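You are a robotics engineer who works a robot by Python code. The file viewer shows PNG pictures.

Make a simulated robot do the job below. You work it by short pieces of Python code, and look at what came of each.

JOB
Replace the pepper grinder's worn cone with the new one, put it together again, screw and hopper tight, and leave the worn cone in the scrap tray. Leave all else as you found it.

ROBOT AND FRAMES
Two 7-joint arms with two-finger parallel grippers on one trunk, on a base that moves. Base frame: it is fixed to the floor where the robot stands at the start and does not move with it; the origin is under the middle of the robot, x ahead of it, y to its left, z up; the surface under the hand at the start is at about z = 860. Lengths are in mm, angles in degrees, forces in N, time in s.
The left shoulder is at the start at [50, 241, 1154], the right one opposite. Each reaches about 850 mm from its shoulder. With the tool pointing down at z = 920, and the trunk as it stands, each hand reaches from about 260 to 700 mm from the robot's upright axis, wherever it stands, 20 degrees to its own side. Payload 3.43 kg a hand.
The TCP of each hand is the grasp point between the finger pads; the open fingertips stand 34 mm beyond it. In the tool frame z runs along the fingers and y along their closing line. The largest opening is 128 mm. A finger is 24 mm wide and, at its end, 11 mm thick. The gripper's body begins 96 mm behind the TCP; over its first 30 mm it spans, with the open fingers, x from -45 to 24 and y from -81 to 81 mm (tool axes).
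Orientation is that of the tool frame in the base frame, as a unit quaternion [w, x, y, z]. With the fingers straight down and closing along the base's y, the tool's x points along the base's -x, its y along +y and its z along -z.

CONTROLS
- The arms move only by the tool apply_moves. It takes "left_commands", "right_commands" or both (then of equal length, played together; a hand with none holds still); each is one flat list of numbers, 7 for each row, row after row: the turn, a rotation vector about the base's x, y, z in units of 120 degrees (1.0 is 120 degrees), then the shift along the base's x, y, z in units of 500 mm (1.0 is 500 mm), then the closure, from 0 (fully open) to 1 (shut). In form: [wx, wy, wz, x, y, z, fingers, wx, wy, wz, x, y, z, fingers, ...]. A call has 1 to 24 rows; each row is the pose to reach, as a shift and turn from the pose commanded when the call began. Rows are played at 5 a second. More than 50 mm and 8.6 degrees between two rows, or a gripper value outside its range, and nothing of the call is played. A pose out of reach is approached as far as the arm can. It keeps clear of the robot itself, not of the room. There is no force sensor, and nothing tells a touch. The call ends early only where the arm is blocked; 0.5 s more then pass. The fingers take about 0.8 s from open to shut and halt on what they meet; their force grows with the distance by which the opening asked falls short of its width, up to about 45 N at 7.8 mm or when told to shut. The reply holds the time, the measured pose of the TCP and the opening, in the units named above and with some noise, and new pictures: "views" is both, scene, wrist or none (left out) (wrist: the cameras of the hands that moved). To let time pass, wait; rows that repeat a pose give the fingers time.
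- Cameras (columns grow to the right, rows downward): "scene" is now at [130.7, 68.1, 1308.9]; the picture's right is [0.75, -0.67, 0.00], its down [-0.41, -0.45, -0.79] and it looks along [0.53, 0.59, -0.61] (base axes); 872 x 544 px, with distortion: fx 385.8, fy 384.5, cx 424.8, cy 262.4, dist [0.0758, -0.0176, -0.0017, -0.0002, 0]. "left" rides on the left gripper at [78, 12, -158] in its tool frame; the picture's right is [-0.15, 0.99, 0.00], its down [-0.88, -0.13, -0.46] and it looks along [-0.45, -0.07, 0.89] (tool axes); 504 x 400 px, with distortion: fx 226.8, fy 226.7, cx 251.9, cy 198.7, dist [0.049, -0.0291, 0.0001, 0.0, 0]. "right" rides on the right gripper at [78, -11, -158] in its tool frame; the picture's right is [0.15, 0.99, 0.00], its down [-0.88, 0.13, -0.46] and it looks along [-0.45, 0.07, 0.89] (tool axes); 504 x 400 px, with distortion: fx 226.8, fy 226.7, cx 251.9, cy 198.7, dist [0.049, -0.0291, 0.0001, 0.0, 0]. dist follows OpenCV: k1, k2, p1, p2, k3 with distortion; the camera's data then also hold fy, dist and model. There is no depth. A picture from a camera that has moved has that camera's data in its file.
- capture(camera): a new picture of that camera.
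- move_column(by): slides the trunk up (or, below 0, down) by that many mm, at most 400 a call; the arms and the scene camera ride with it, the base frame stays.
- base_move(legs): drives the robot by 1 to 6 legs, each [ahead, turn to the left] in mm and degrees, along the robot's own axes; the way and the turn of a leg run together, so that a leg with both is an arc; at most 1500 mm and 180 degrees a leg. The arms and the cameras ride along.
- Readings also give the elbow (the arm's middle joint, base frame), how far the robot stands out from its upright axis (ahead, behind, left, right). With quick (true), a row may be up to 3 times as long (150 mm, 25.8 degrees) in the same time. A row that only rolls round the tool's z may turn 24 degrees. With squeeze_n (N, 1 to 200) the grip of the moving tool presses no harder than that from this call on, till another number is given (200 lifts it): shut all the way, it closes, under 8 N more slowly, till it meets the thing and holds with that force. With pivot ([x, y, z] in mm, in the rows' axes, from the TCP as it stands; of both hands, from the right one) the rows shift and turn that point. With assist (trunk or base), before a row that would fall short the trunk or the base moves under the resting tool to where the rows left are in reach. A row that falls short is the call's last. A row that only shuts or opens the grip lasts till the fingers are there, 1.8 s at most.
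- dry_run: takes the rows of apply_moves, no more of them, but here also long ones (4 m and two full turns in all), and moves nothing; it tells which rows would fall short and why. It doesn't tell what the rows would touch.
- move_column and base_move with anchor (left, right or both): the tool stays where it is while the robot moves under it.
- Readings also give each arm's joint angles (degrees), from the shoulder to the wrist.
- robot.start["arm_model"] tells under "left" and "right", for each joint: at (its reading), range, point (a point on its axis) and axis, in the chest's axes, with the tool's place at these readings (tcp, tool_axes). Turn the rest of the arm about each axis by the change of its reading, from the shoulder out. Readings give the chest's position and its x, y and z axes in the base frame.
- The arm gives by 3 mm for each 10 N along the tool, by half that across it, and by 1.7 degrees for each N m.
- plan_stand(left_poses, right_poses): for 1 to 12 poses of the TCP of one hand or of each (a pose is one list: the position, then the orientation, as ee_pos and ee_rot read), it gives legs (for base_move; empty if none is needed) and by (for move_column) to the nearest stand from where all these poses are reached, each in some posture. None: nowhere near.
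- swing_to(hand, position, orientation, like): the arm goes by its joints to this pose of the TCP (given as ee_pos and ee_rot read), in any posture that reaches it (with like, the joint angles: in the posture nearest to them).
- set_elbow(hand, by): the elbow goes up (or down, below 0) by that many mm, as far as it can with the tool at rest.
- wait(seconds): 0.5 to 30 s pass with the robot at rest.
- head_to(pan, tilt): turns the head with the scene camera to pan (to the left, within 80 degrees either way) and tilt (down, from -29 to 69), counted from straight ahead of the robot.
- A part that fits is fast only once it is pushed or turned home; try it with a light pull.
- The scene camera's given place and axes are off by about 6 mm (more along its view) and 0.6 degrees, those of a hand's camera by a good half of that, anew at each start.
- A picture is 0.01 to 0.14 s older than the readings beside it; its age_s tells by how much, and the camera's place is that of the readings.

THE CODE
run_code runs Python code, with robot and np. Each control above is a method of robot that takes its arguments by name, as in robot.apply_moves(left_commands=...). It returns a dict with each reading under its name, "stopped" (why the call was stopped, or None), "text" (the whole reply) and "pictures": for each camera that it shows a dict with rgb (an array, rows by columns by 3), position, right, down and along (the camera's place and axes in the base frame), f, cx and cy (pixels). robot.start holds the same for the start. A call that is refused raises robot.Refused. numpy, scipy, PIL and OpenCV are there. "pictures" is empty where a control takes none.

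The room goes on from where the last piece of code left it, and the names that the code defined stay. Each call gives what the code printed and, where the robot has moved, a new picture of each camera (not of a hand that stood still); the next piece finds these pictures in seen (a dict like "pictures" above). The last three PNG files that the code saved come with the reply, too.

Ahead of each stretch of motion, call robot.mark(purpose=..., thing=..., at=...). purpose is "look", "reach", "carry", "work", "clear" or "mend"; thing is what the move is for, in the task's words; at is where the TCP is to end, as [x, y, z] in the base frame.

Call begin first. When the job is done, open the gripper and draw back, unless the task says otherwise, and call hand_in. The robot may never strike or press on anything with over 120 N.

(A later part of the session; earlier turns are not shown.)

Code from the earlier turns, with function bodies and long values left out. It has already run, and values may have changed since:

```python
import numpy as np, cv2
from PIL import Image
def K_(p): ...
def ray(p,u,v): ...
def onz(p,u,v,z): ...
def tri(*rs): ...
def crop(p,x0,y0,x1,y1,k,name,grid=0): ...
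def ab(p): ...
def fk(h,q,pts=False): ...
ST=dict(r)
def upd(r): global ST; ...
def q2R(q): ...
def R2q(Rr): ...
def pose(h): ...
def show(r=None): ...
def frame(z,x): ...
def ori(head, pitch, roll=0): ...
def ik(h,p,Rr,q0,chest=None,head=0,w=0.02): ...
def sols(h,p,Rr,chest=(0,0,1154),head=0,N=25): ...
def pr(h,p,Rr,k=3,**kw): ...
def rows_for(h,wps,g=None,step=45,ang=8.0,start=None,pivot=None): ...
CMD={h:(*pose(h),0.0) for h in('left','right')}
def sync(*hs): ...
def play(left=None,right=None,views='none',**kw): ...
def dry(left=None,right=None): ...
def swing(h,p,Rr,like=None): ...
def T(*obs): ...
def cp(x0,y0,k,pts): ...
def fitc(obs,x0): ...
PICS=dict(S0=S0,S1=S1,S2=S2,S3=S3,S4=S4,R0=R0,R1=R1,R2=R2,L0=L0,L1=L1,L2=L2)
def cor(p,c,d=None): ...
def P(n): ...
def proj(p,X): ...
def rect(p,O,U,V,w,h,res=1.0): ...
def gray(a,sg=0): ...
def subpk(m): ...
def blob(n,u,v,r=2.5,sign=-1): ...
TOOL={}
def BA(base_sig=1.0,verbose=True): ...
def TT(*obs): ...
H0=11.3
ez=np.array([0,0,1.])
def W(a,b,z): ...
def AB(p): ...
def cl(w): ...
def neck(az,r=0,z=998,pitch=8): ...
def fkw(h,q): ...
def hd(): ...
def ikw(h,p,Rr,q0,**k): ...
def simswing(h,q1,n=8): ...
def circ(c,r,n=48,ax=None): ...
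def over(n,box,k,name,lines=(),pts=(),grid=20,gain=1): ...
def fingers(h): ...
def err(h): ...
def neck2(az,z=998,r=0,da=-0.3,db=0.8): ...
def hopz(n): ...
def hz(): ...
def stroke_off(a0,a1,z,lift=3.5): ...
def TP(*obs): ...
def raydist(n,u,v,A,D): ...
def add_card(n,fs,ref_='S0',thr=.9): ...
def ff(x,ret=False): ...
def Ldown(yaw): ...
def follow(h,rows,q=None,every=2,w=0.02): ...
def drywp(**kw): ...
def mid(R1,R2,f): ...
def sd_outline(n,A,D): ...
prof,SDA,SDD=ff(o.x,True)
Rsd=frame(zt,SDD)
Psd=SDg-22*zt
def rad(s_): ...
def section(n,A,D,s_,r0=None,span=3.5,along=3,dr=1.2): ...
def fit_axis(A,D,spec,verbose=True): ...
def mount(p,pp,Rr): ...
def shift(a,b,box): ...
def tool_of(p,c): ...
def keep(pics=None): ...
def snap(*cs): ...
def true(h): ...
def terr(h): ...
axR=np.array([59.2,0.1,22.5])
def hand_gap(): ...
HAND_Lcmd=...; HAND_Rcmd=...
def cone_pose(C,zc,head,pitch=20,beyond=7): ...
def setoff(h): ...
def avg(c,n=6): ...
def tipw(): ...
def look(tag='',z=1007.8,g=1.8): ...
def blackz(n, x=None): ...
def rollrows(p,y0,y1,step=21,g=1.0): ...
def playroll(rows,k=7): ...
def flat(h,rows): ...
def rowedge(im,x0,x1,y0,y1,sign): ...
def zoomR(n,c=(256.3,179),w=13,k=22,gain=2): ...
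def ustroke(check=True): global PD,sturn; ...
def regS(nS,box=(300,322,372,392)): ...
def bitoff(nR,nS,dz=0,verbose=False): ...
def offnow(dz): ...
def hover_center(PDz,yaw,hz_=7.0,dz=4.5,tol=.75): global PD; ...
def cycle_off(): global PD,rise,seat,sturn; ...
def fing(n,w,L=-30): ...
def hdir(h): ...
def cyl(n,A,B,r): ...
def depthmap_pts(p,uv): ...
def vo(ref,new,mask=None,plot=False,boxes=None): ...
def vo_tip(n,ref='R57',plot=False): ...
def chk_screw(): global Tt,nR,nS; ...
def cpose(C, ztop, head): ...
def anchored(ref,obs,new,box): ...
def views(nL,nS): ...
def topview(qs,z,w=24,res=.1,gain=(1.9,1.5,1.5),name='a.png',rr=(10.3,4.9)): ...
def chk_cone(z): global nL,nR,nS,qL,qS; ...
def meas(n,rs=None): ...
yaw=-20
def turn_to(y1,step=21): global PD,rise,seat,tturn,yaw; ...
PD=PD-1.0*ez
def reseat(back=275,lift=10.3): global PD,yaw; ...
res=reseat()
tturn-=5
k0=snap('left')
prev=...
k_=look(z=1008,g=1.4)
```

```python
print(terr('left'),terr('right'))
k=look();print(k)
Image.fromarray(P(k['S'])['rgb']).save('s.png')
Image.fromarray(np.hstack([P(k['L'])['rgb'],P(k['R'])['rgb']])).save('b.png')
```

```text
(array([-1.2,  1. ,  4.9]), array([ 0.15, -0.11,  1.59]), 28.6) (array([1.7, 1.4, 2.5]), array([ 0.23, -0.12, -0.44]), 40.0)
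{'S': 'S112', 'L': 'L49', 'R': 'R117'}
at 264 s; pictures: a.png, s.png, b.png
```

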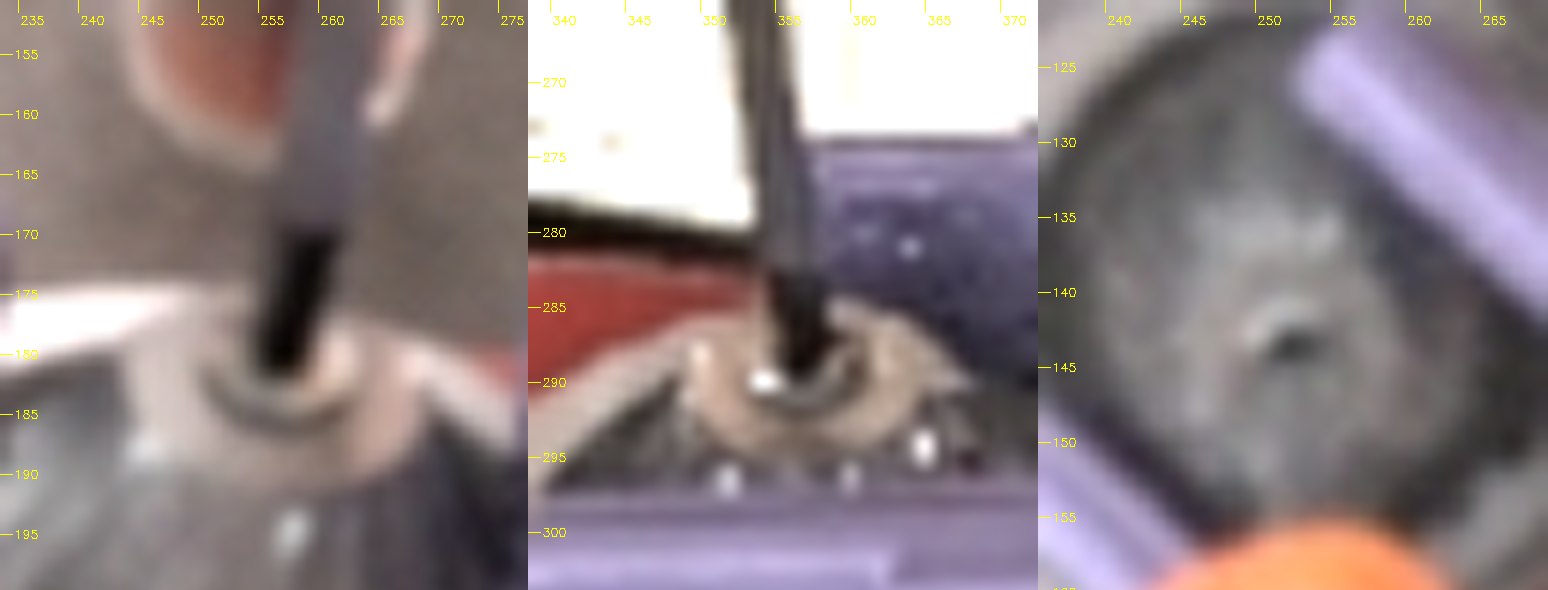

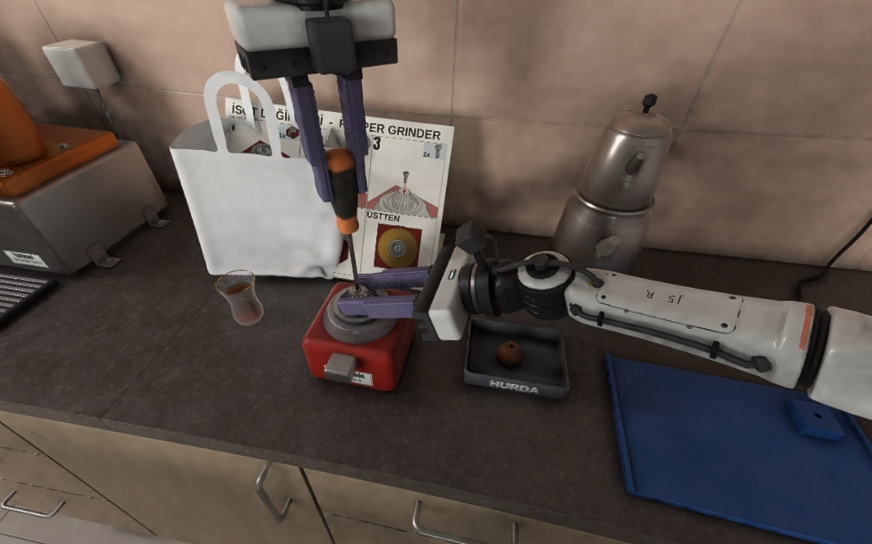

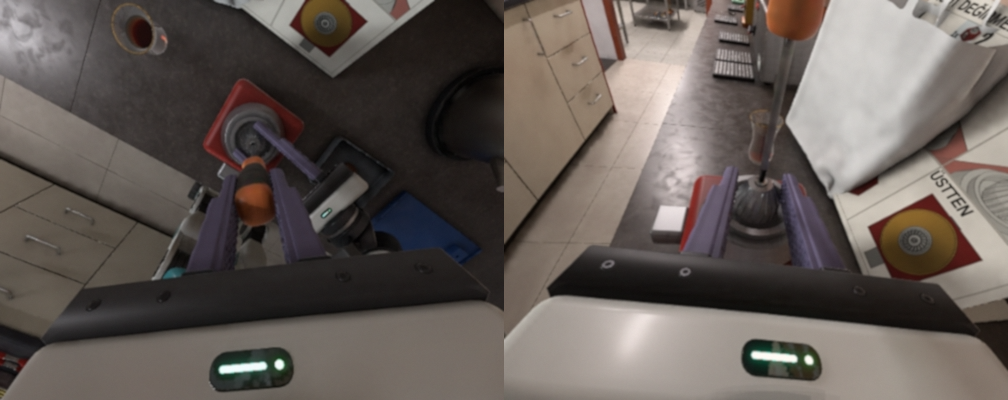

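```python
robot.mark(purpose='work',thing='screw',at=[float(x) for x in PD])
print(turn_to(yaw-12,6))
k=look();print(k)
```

```text
turned 1542 [-0.1  -0.35] {'bit': 21.2} [-0.1  0.4  4.7] lag [ 0.02 -0.22  1.76] R [ 0.16 -0.11 -0.42] t 265.1
(-0.07000000000000028, np.float64(1.76))
{'S': 'S114', 'L': 'L50', 'R': 'R119'}
at 265 s; pictures: scene, left, a.png
```

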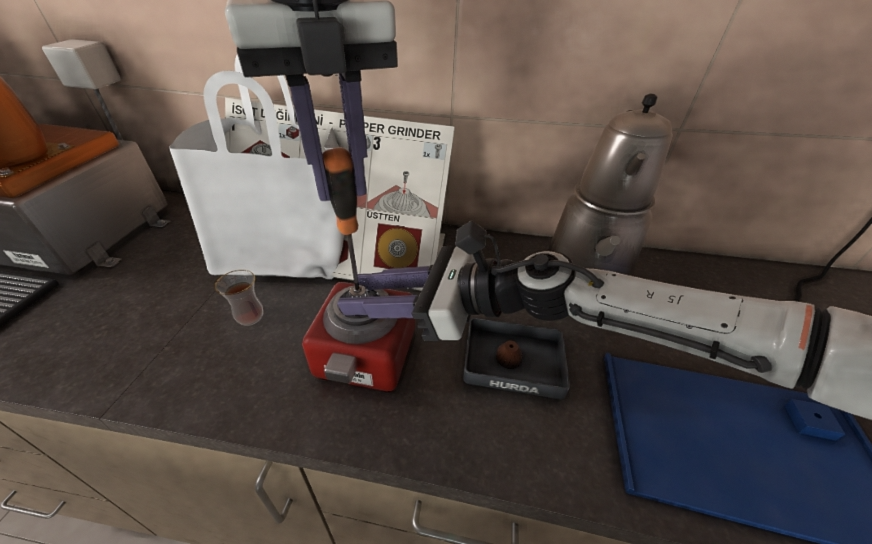

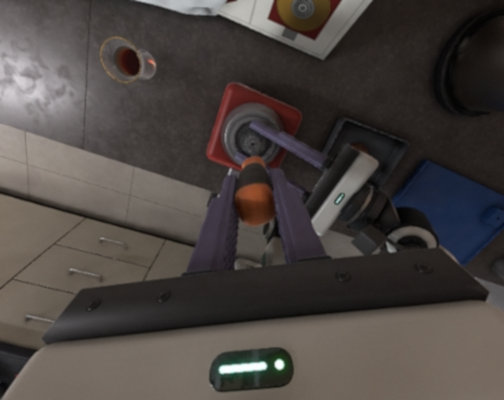

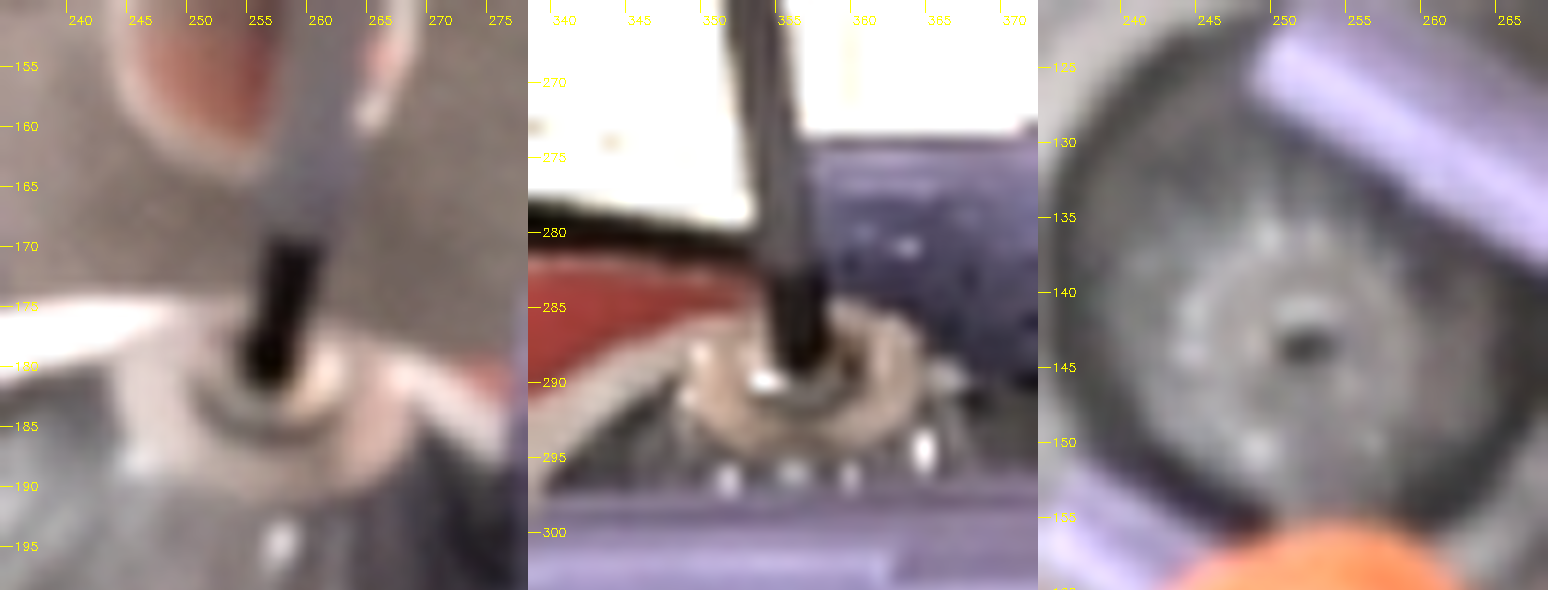

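```python
ims=[]
Rs=[n for n in PICS if n[0]=='R' and n[1:].isdigit()];print(Rs[-14:])
for n in ['R109','R113','R117','R119']:
    im=np.clip(PICS[n]['rgb'].astype(float)*2.2,0,255).astype(np.uint8)
    ims.append(crop(im,222,165,288,245,7,'t.png'))
Image.fromarray(np.hstack(ims)).save('a.png')
ims=[]
Ss=[n for n in PICS if n[0]=='S' and n[1:].isdigit()];print(Ss[-14:])
for n in ['S106','S110','S112','S114']:
    im=np.clip(PICS[n]['rgb'].astype(float)*1.6,0,255).astype(np.uint8)
    ims.append(crop(im,295,270,425,400,3.5,'t.png'))
Image.fromarray(np.hstack(ims)).save('b.png')
import os;os.remove('t.png')
```

```text
['R106', 'R107', 'R108', 'R109', 'R110', 'R111', 'R112', 'R113', 'R114', 'R115', 'R116', 'R117', 'R118', 'R119']
['S101', 'S102', 'S103', 'S104', 'S105', 'S106', 'S107', 'S108', 'S109', 'S110', 'S111', 'S112', 'S113', 'S114']
at 265 s; pictures: a.png, b.png
```

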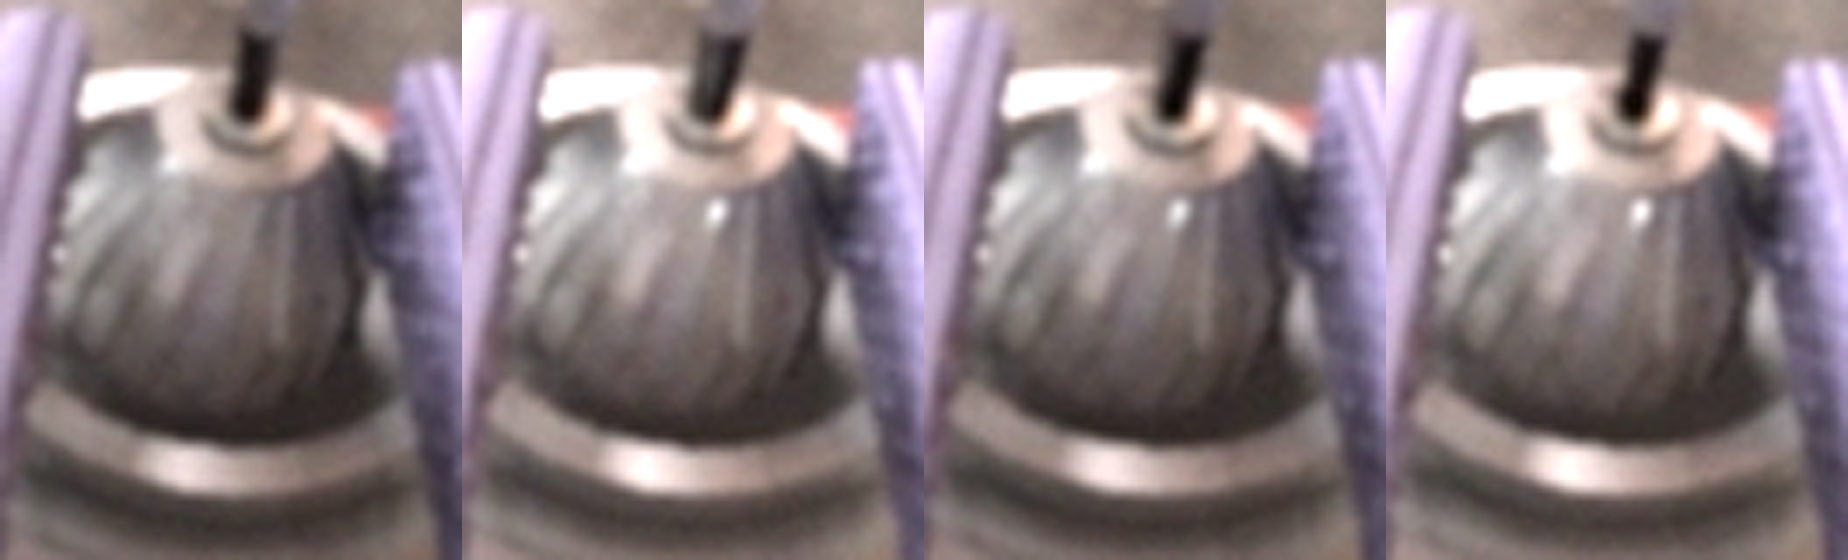

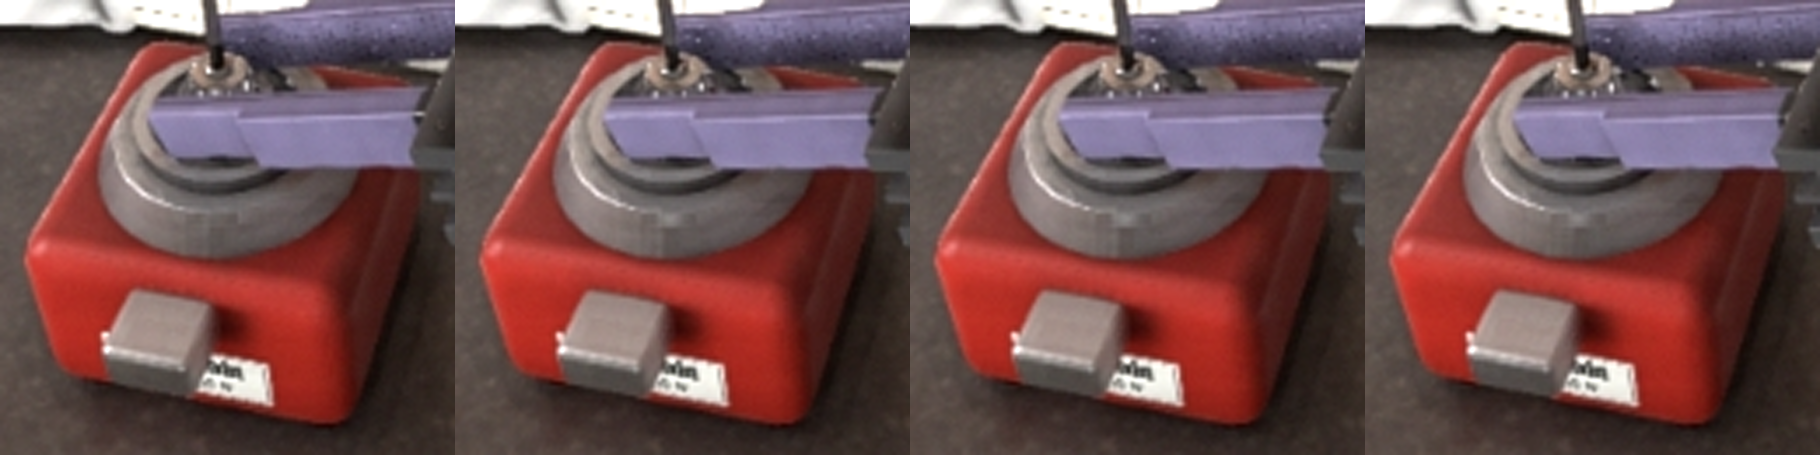

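```python
print(turn_to(yaw-14,7))
k=look();print(k)
print(HAND_Lcmd,HAND_Rcmd,axR,Psd,Rsd.as_matrix(),SDD)
```

```text
turned 1556 [-0.5  -0.33] {'bit': 21.25} [0.5 2.1 3.7] lag [-0.07 -0.13  2.17] R [ 0.15 -0.11 -0.48] t 265.8
(-0.05000000000000071, np.float64(2.17))
{'S': 'S116', 'L': 'L51', 'R': 'R121'}
(array([ 474.75,  600.2 , 1217.  ]), Rotation.from_matrix(array([[ 1.  ,  0.02, -0.  ],
                            [ 0.02, -1.  ,  0.  ],
                            [ 0.  , -0.  , -1.  ]])), 1.0) (array([ 473.94,  576.85, 1154.84]), Rotation.from_matrix(array([[ 0.  ,  1.  , -0.02],
                            [ 0.  ,  0.02,  1.  ],
                            [ 1.  ,  0.  ,  0.  ]])), 1.0) [59.2  0.1 22.5] [558.06  30.99 902.83] [[ 0.23 -0.97  0.01]
 [-0.97 -0.23 -0.05]
 [ 0.06 -0.   -1.  ]] [ 0.23 -0.97  0.06]
at 266 s; pictures: scene, left, a.png
```

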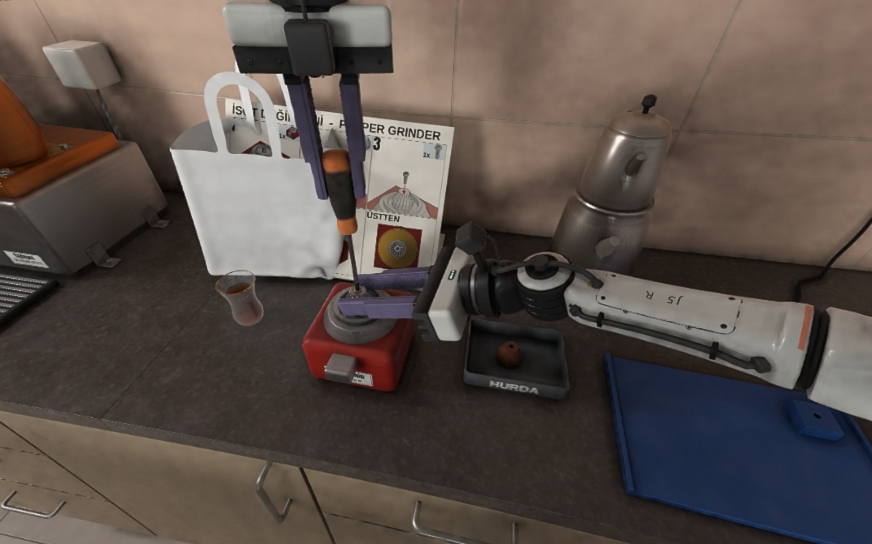

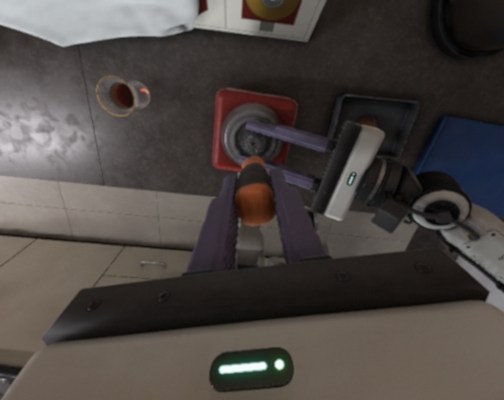

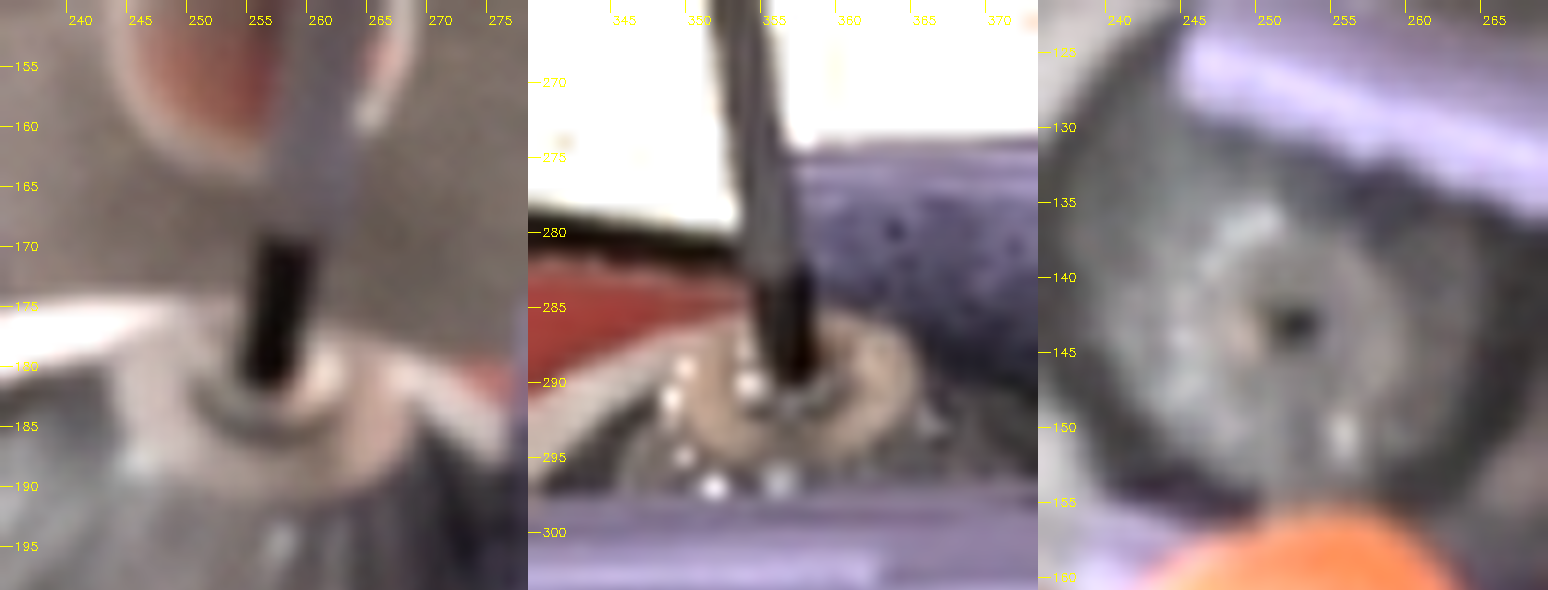

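```python
pL=HAND_Lcmd[0].copy();RLh=Ldown(yaw+2)
rowsL=rows_for('left',[(PD,RLh,1.0,1),(PD+10*ez,RLh,1.0,1),(pL,RLh,1.0,1)])
pR0,RR0,_=CMD['right'];PHr,RHr,_=HAND_Rcmd
rowsR=rows_for('right',[(pR0+1*ez,None,cl(60),3),(pR0+25*ez,None,cl(60)),(PHr,RHr,cl(60))])
dry(left=rowsL,right=rowsR)
qh=follow('right',rowsR)
print(qh)
# on to the tray
wp=[(W(-45,-160,1140),mid(Rsd,RHr,.85),1.0),(W(-10,-360,1090),mid(Rsd,RHr,.5),1.0),(Psd+90*ez,Rsd,1.0),(Psd,Rsd,1.0)]
rr=rows_for('right',wp,start=(PHr,RHr),g=1.0)
print(len(rr));qt=follow('right',rr,q=qh)
drywp(right=[(PHr,RHr,1.0)]+wp)
print(ST['right_joint angles'],[ (j['range']) for j in robot.start['arm_model']['right']['joints']] if 'joints' in robot.start['arm_model']['right'] else robot.start['arm_model']['right'])
```

```text
every row is in reach
0 [  -3.  -21. 1004.] [  79.   16. -101.   77.  -23.   21.  -81.] 0 [ 348. -307.  -60.]
2 [  -3.  -21. 1005.] [  79.   16. -101.   77.  -23.   21.  -81.] 0 [ 348. -308.  -59.]
4 [  -4.  -22. 1071.] [ 81.  20. -96.  84. -22.  18. -80.] 0 [ 345. -326.  -49.]
6 [  -5.  -23. 1155.] [ 75.  22. -83.  90. -20.  13. -84.] 0 [ 335. -340.  -74.]
[ 74.95  22.25 -82.77  90.17 -19.87  13.34 -83.88]
25
0 [ -15.  -57. 1151.] [ 76.  30. -85. 100. -18.   6. -81.] 0 [ 321. -377.  -67.]
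2 [ -35. -126. 1144.] [ 78.  43. -90. 117. -12.  -7. -76.] 0 [ 284. -440.  -50.]
4 [ -41. -185. 1134.] [ 81.  54. -93. 127.  -4. -17. -73.] 0 [ 247. -479.  -32.]
6 [ -32. -235. 1121.] [ 86.  60. -97. 132.   7. -25. -71.] 0 [ 222. -500.  -15.]
8 [ -23. -285. 1109.] [  92.   65. -100.  134.   20.  -32.  -71.] 0 [ 199. -514.    0.]
10 [ -14. -335. 1096.] [  97.   68. -102.  134.   36.  -39.  -72.] 0 [ 182. -522.   11.]
12 [ -12. -380. 1081.] [ 100.   70. -102.  132.   49.  -48.  -72.] 0 [ 174. -526.   18.]
14 [ -15. -419. 1064.] [ 102.   70. -102.  129.   59.  -57.  -69.] 0 [ 174. -525.   23.]
16 [ -19. -458. 1046.] [ 104.   69. -102.  123.   69.  -66.  -66.] 0 [ 178. -523.   27.]
18 [ -22. -497. 1028.] [ 104.   67. -103.  115.   78.  -73.  -65.] 0 [ 186. -519.   29.]
20 [ -26. -536. 1011.] [ 103.   65. -104.  104.   86.  -80.  -64.] 0 [ 198. -513.   29.]
22 [ -30. -575.  993.] [ 101.   61. -105.   90.   92.  -86.  -64.] 0 [ 215. -503.   27.]
24 [ -30. -575.  903.] [  92.   59. -108.   88.   88.  -75.  -63.] 0 [ 225. -498.   -1.]
every row is in reach
[79.1, 15.8, -100.5, 77.4, -23.2, 20.7, -80.8] {'at': [101.6, 4.64, -85.04, 80.76, -79.44, 97.52, -102.65], 'range': [[-66.0, 170.0], [-23.0, 147.0], [-147.0, 147.0], [2.0, 144.0], [-164.0, 164.0], [-115.0, 115.0], [-172.0, 172.0]], 'point': [[50.0, -176.8, 0.0], [50.0, -241.2, 0.0], [140.8, -248.7, 18.6], [353.9, -246.4, 64.1], [393.9, -158.3, 80.4], [438.3, 39.0, 107.3], [438.3, 39.0, 52.3]], 'axis': [[0.0, -1.0, 0.0], [0.2011, 0.0, -0.9796], [0.9764, -0.081, 0.2004], [-0.2072, -0.0862, 0.9745], [0.2176, 0.9671, 0.1318], [-0.9756, 0.2195, 0.0], [0.0002, 0.0009, -1.0]], 'slides': [False, False, False, False, False, False, False], 'tcp': [438.3, 39.2, -128.7], 'tool_axes': [[-1.0, 0.0006, -0.0002], [0.0006, 1.0, 0.0009], [0.0002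, 0.0009, -1.0]]}
at 266 s; pictures: scene
```

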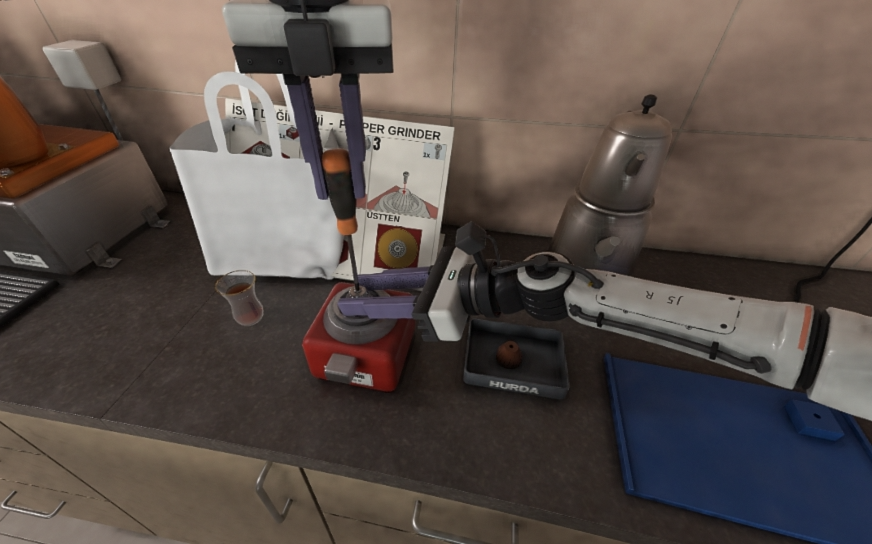

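```python
robot.mark(purpose='reach',thing='screwdriver (from the left hand)',at=[float(x) for x in PHr])
r=play(left=rowsL,right=rowsR);yaw=yaw+2
show();print(terr('left'),terr('right'));print(hand_gap()[0])
k=look();print(k)
```

```text
t 267.6 stopped None
left [475.2, 600.9, 1217.4] z [ 0. -0. -1.] x [0.89 0.46 0.  ] w 28.6 q [117.7, 28.3, -92.9, 70.4, 110.1, -107.4, -119.3] elb [226.4, 745.4, 1356.1]
right [474.1, 578.2, 1153.3] z [-0.02  1.   -0.  ] x [0. 0. 1.] w 59.9 q [74.7, 21.9, -82.5, 89.9, -21.6, 13.3, -82.2] elb [397.1, 52.5, 1149.4]
base [2.9, 317.9, 11.3] out [614.0, 280.0, 435.0, 401.0] chest [3.5, 320.9, 1225.7] [-396.0, 5.0]
(array([-0.9,  0.5,  0.1]), array([-0.08, -0.05, -0.09]), 28.6) (array([ 1.2,  2.3, -0.3]), array([-0.14,  0.13, -0.16]), 59.9)
[ 1.23 -1.02  3.46]
{'S': 'S117', 'L': 'L52', 'R': 'R122'}
at 268 s; pictures: scene, right, left, a.png
```

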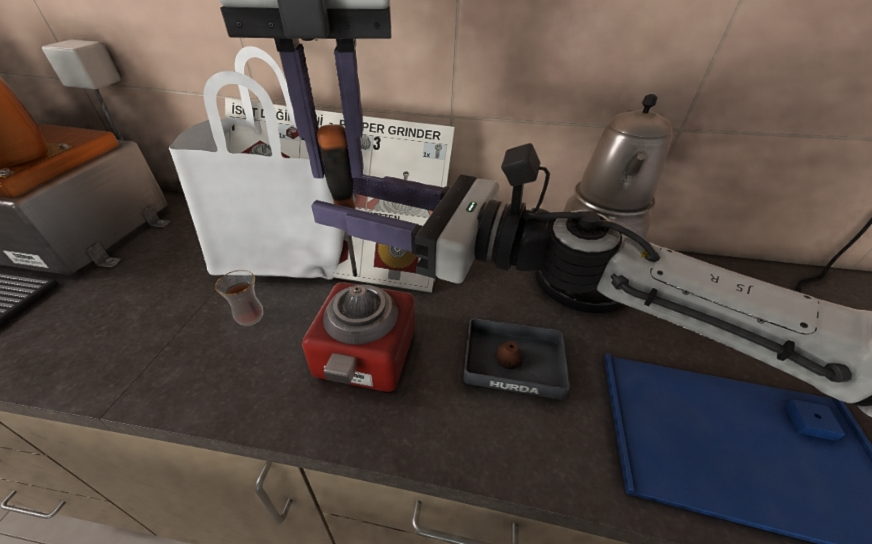

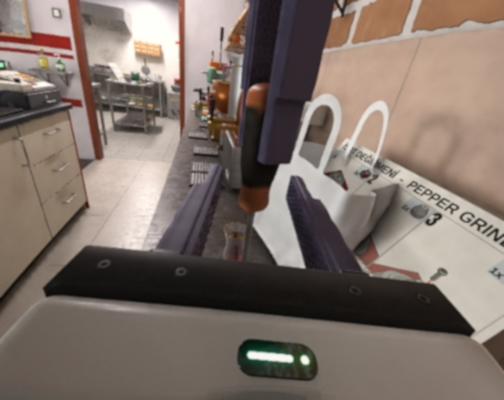

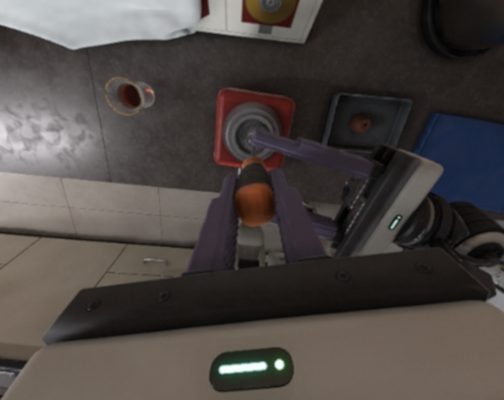

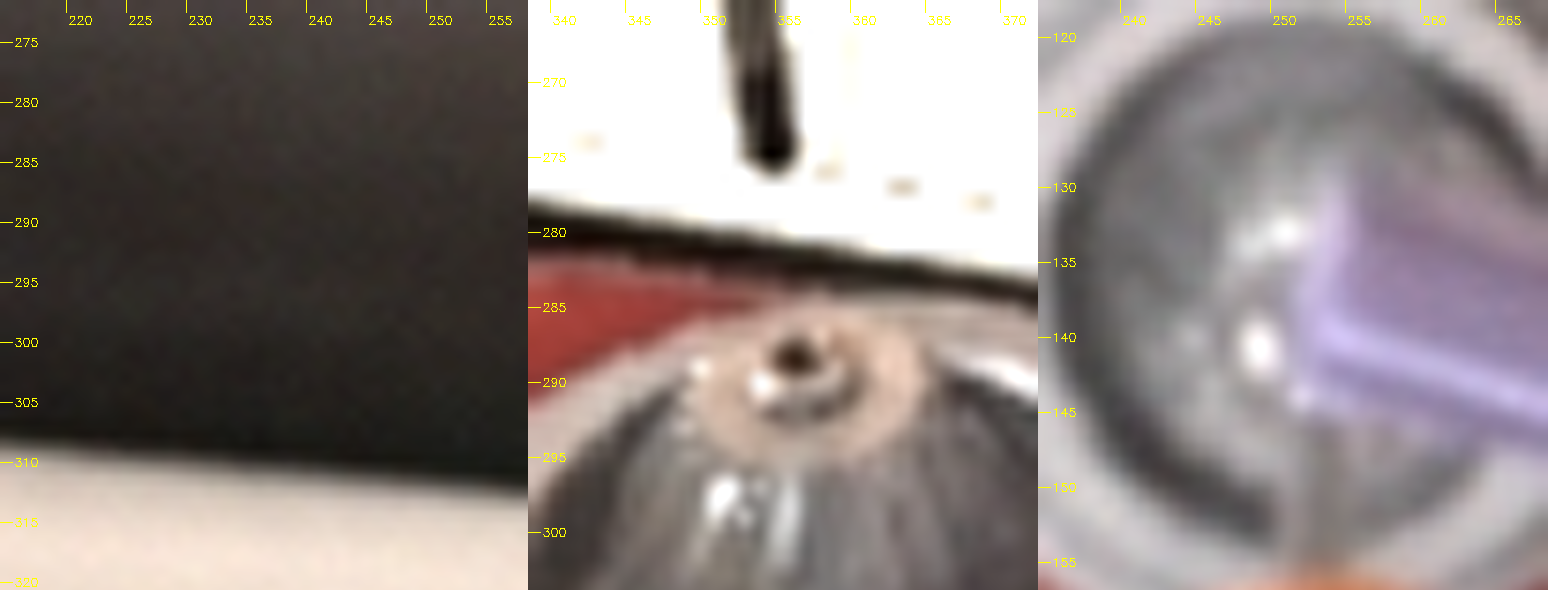

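```python
Lh=ori(H0,3)
wpL=[(W(5,20,1217),Ldown(10),cl(62)),(W(0,45,1165),ori(H0-5,58),cl(62)),(W(0,70,1085),ori(H0,25),cl(62)),(W(-45,55,1035),ori(H0,5),cl(62)),(W(-112,5,982),Lh,cl(62)),(W(-107,-1,938),Lh,cl(62))]
rl=rows_for('left',wpL);print(len(rl))
follow('left',rl);drywp(left=wpL)
print(robot.start['arm_model']['left']['range'])
```

```text
18
0 [   5.   20. 1217.] [ 117.   30.  -93.   69.  109. -108. -128.] 0 [298. 378. 127.]
2 [   3.   30. 1196.] [ 117.   40.  -92.   89.  101.  -97. -126.] 0 [273. 426. 113.]
4 [   1.   40. 1175.] [ 116.   50.  -92.  106.   90.  -87. -126.] 0 [244. 466.  93.]
6 [  -0.   50. 1149.] [ 112.   59.  -94.  121.   74.  -77. -120.] 0 [214. 496.  66.]
8 [  -0.   60. 1117.] [ 105.   66.  -98.  132.   49.  -70. -107.] 0 [192. 515.  35.]
10 [   0.   70. 1085.] [  93.   69. -103.  138.   17.  -68.  -91.] 0 [179. 523.   3.]
12 [ -30.   60. 1052.] [  78.   67. -112.  141.  -20.  -76.  -76.] 1 [183. 519. -35.]
14 [ -67.   38. 1017.] [  66.   60. -118.  139.  -42.  -89.  -71.] 0 [204. 499. -78.]
16 [-112.    5.  982.] [  56.   49. -121.  136.  -52. -102.  -72.] 0 [ 222.  465. -129.]
17 [-107.   -1.  938.] [  52.   45. -121.  127.  -54. -101.  -68.] 0 [ 226.  449. -150.]
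every row is in reach
[[-66.0, 170.0], [-23.0, 147.0], [-147.0, 147.0], [2.0, 144.0], [-164.0, 164.0], [-115.0, 115.0], [-172.0, 172.0]]
at 268 s; pictures: scene
```

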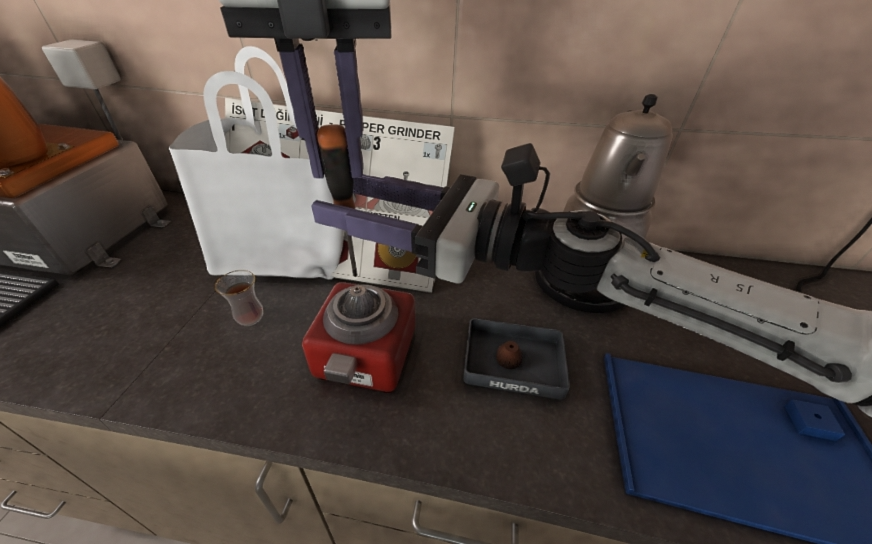

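```python
rl0=rollrows(pL,yaw,-8,24)
t=dry(left=rl0)
if 'every' in t:
    play(left=rl0);yaw=-8
    print(hand_gap()[0],ST['left_joint angles'])
    play(right=[(PHr,RHr,1.0)])
    print(terr('right'),terr('left'))
    if 24<ST['right_gripper_width']<31:
        robot.mark(purpose='clear',thing='screwdriver (left hand lets go)',at=[float(x) for x in pL])
        play(left=[(pL,Ldown(yaw),cl(76))])
    show();print(terr('right'),terr('left'))
```

```text
every row is in reach
[-1.34  1.71  4.22] [116.9, 28.1, -91.3, 69.9, 109.2, -108.5, -143.3]
(array([ 1. ,  0.9, -0.1]), array([-0.  ,  0.04, -0.05]), 27.3) (array([1.2, 1.8, 1. ]), array([-0.06,  0.17, -0.05]), 28.6)
t 270.2 stopped None
left [475.5, 601.2, 1217.1] z [ 0. -0. -1.] x [ 1.    0.06 -0.  ] w 76.0 q [116.8, 28.1, -91.3, 69.9, 109.2, -108.5, -143.1] elb [231.6, 740.3, 1348.9]
right [474.0, 578.4, 1153.0] z [-0.02  1.   -0.  ] x [0. 0. 1.] w 27.3 q [74.8, 21.9, -82.4, 89.9, -21.6, 13.4, -82.2] elb [398.7, 54.6, 1149.0]
base [2.9, 318.0, 11.3] out [616.0, 280.0, 433.0, 401.0] chest [3.7, 320.0, 1224.3] [-396.0, 5.0]
(array([ 1. ,  0.9, -0.4]), array([-0.04,  0.06, -0.07]), 27.3) (array([1.4, 1.9, 0.9]), array([-0.08,  0.17, -0.05]), 76.0)
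at 270 s; pictures: scene, right, left
```

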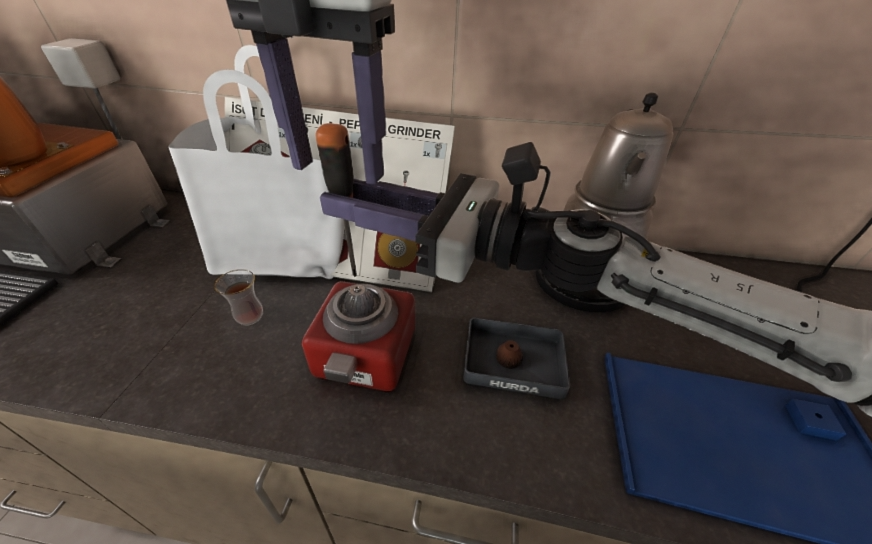

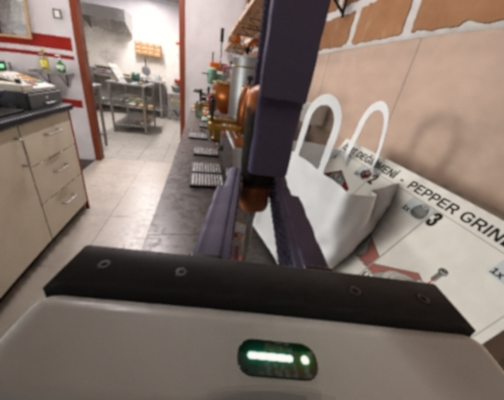

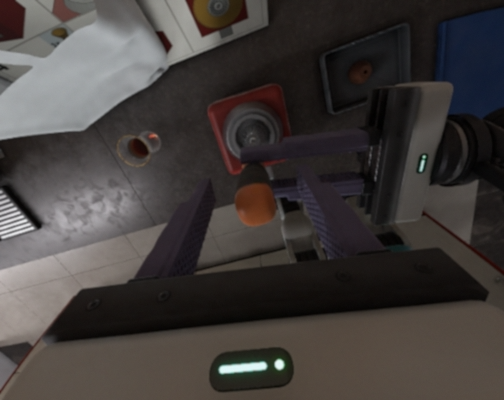

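```python
wpR=[(W(-53,-27,1152),mid(Rsd,RHr,.96),1.0),(W(-58,-75,1149),mid(Rsd,RHr,.91),1.0),(W(-52,-165,1138),mid(Rsd,RHr,.80),1.0),(W(-15,-365,1085),mid(Rsd,RHr,.42),1.0),(Psd+75*ez,Rsd,1.0),(Psd+26*ez,Rsd,1.0)]
rr=rows_for('right',wpR,step=49.5,ang=8.5);print(len(rr),np.degrees((Rsd*RHr.inv()).magnitude()))
wpL=[(None,None,None,3),(W(3,25,1205),ori(H0-8,78),cl(70)),(W(0,45,1165),ori(H0-5,58),cl(62)),(W(0,70,1085),ori(H0,25),cl(62)),(W(-45,55,1035),ori(H0,5),cl(62)),(W(-112,5,982),Lh,cl(62)),(W(-107,-1,938),Lh,cl(62))]
rl=rows_for('left',wpL,step=48,ang=8.5);print(len(rl))
for i,(p_,R_,g_) in enumerate(rr): 
    tip=p_+R_.apply([-123.4,0,22.5]);print(i,np.round(AB(p_)),'tip',np.round(AB(tip)),'L',np.round(AB(rl[min(i,len(rl)-1)][0])))
t=dry(left=rl,right=rr)
```

```text
24 171.09030941164545
19
0 [ -53.  -27. 1152.] tip [ -57.   -4. 1029.] L [   0.   -0. 1217.]
1 [ -55.  -51. 1150.] tip [ -65.  -27. 1028.] L [   0.   -0. 1217.]
2 [ -58.  -75. 1149.] tip [ -72.  -50. 1027.] L [   0.   -0. 1217.]
3 [ -56. -105. 1145.] tip [ -77.  -78. 1025.] L [   2.   12. 1211.]
4 [ -54. -135. 1142.] tip [ -82. -106. 1023.] L [   3.   25. 1205.]
5 [ -52. -165. 1138.] tip [ -87. -133. 1022.] L [   2.   32. 1192.]
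6 [ -47. -190. 1131.] tip [ -90. -153. 1019.] L [   1.   38. 1178.]
7 [ -43. -215. 1125.] tip [ -92. -172. 1017.] L [  -0.   45. 1165.]
8 [ -38. -240. 1118.] tip [ -92. -191. 1016.] L [  -0.   51. 1145.]
9 [ -33. -265. 1112.] tip [ -92. -210. 1015.] L [  -0.   58. 1125.]
10 [ -29. -290. 1105.] tip [ -91. -228. 1015.] L [  -0.   64. 1105.]
11 [ -24. -315. 1098.] tip [ -88. -246. 1015.] L [   0.   70. 1085.]
12 [ -20. -340. 1092.] tip [ -84. -264. 1015.] L [ -15.   65. 1068.]
13 [ -15. -365. 1085.] tip [ -78. -282. 1015.] L [ -30.   60. 1052.]
14 [ -17. -388. 1073.] tip [ -77. -299. 1010.] L [ -45.   55. 1035.]
15 [ -18. -412. 1061.] tip [ -75. -316. 1004.] L [ -67.   38. 1017.]
16 [ -20. -435. 1049.] tip [ -72. -333.  998.] L [ -90.   22. 1000.]
17 [ -21. -458. 1037.] tip [ -68. -351.  991.] L [-112.    5.  982.]
18 [ -23. -482. 1025.] tip [ -62. -370.  984.] L [-107.   -1.  938.]
19 [ -25. -505. 1014.] tip [ -56. -389.  977.] L [-107.   -1.  938.]
20 [ -26. -528. 1002.] tip [ -50. -410.  968.] L [-107.   -1.  938.]
21 [ -28. -551.  990.] tip [ -42. -431.  959.] L [-107.   -1.  938.]
22 [ -30. -575.  978.] tip [ -34. -453.  949.] L [-107.   -1.  938.]
23 [ -30. -575.  929.] tip [ -34. -453.  900.] L [-107.   -1.  938.]
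every row is in reach
at 270 s; pictures: scene
```

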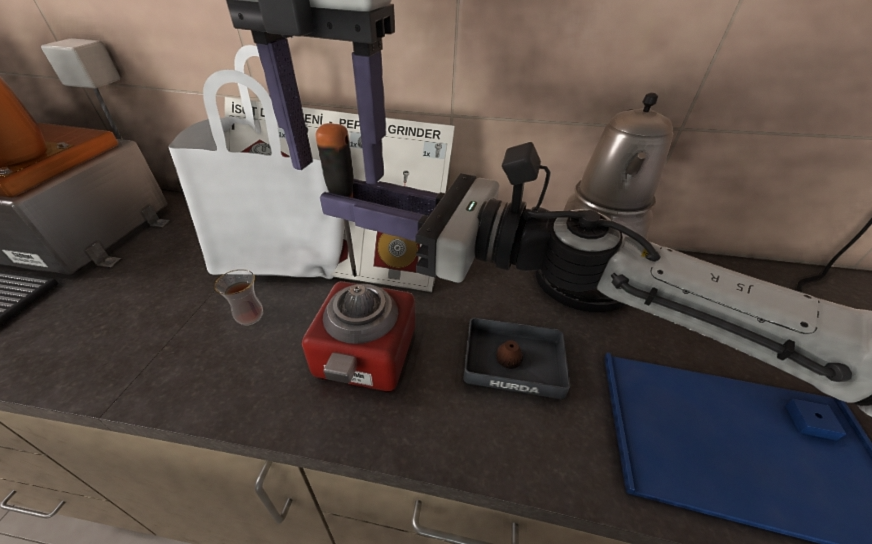

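```python
robot.mark(purpose='carry',thing='screwdriver',at=[float(x) for x in Psd])
r=play(left=rl,right=rr)
show();print(terr('left'),terr('right'))
k=snap();print(k)
```

```text
t 276.1 stopped None
left [368.4, 580.4, 934.6] z [ 0.98  0.2  -0.05] x [0.05 0.01 1.  ] w 62.5 q [46.9, 47.5, -116.0, 126.6, -56.3, -97.4, -69.2] elb [120.0, 807.9, 1069.7]
right [557.2, 30.0, 928.2] z [ 0.01 -0.06 -1.  ] x [ 0.24 -0.97  0.06] w 27.3 q [90.6, 60.4, -102.0, 88.9, 87.6, -80.1, -63.7] elb [320.9, -131.1, 1224.4]
base [2.9, 317.9, 11.3] out [554.0, 280.0, 526.0, 565.0] chest [4.1, 320.2, 1225.7] [-396.0, 5.0]
(array([ 0.2,  2.6, -3.3]), array([0.19, 0.01, 0.09]), 62.5) (array([ 0.2, -0.6,  0.8]), array([-0.12,  0.31,  0.2 ]), 27.3)
{'S': 'S118', 'L': 'L53', 'R': 'R123'}
at 276 s; pictures: scene, right, left
```

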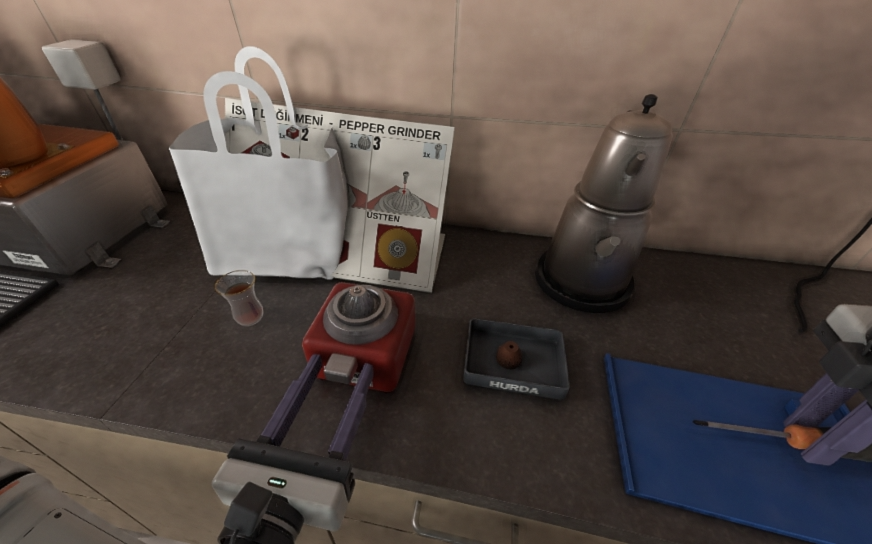

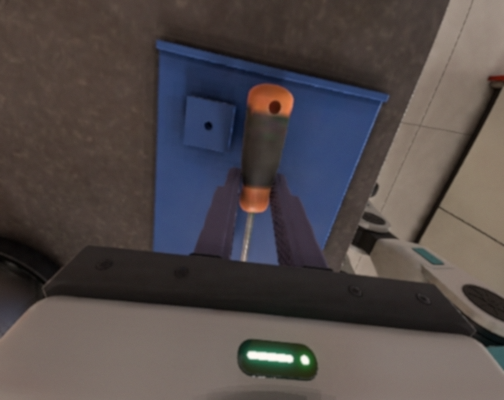

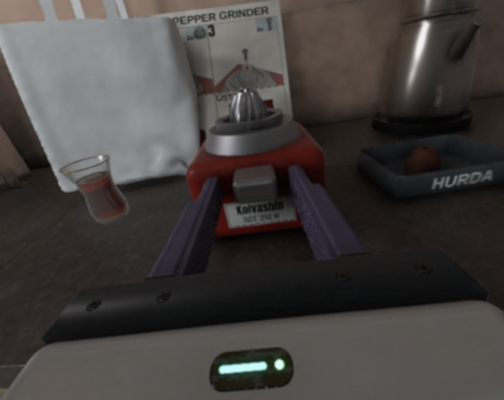

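```python
c=[]
for n,(p_,R_) in TOOL.items():
    if n[0]=='R' and np.degrees((R_*Rsd.inv()).magnitude())<12 and np.linalg.norm(p_-Psd)<150: print(n,np.round(AB(p_),1),np.round(p_-Psd,1));c.append(n)
for n,(p_,R_) in TOOL.items():
    if n[0]=='L' and np.linalg.norm(p_-W(-107,-1,938))<15: print(n,np.round(AB(p_),1),end='; ')
Image.fromarray(np.hstack([crop(PICS[n],190,50,330,280,3,'a.png') for n in c[-4:]])).save('a.png')
```

```text
R7 [ -28.4 -572.8  962.3] [ 0.7  2.2 59.4]
R8 [ -28.  -572.7  904.4] [1.1 2.3 1.6]
R9 [ -28.8 -574.1  997. ] [ 0.6  0.8 94.2]
R123 [ -29.4 -575.4  929.7] [ 0.3 -0.6 26.8]
L3 [-115.4    2.7  939.2]; L4 [-105.7    0.7  937.9]; L5 [-105.7    0.8  937.8]; L6 [-105.8    0.9  937.9]; Ltmp [-105.8    0.9  937.8]; L53 [-106.8    1.6  934.7];
at 276 s; pictures: a.png
```

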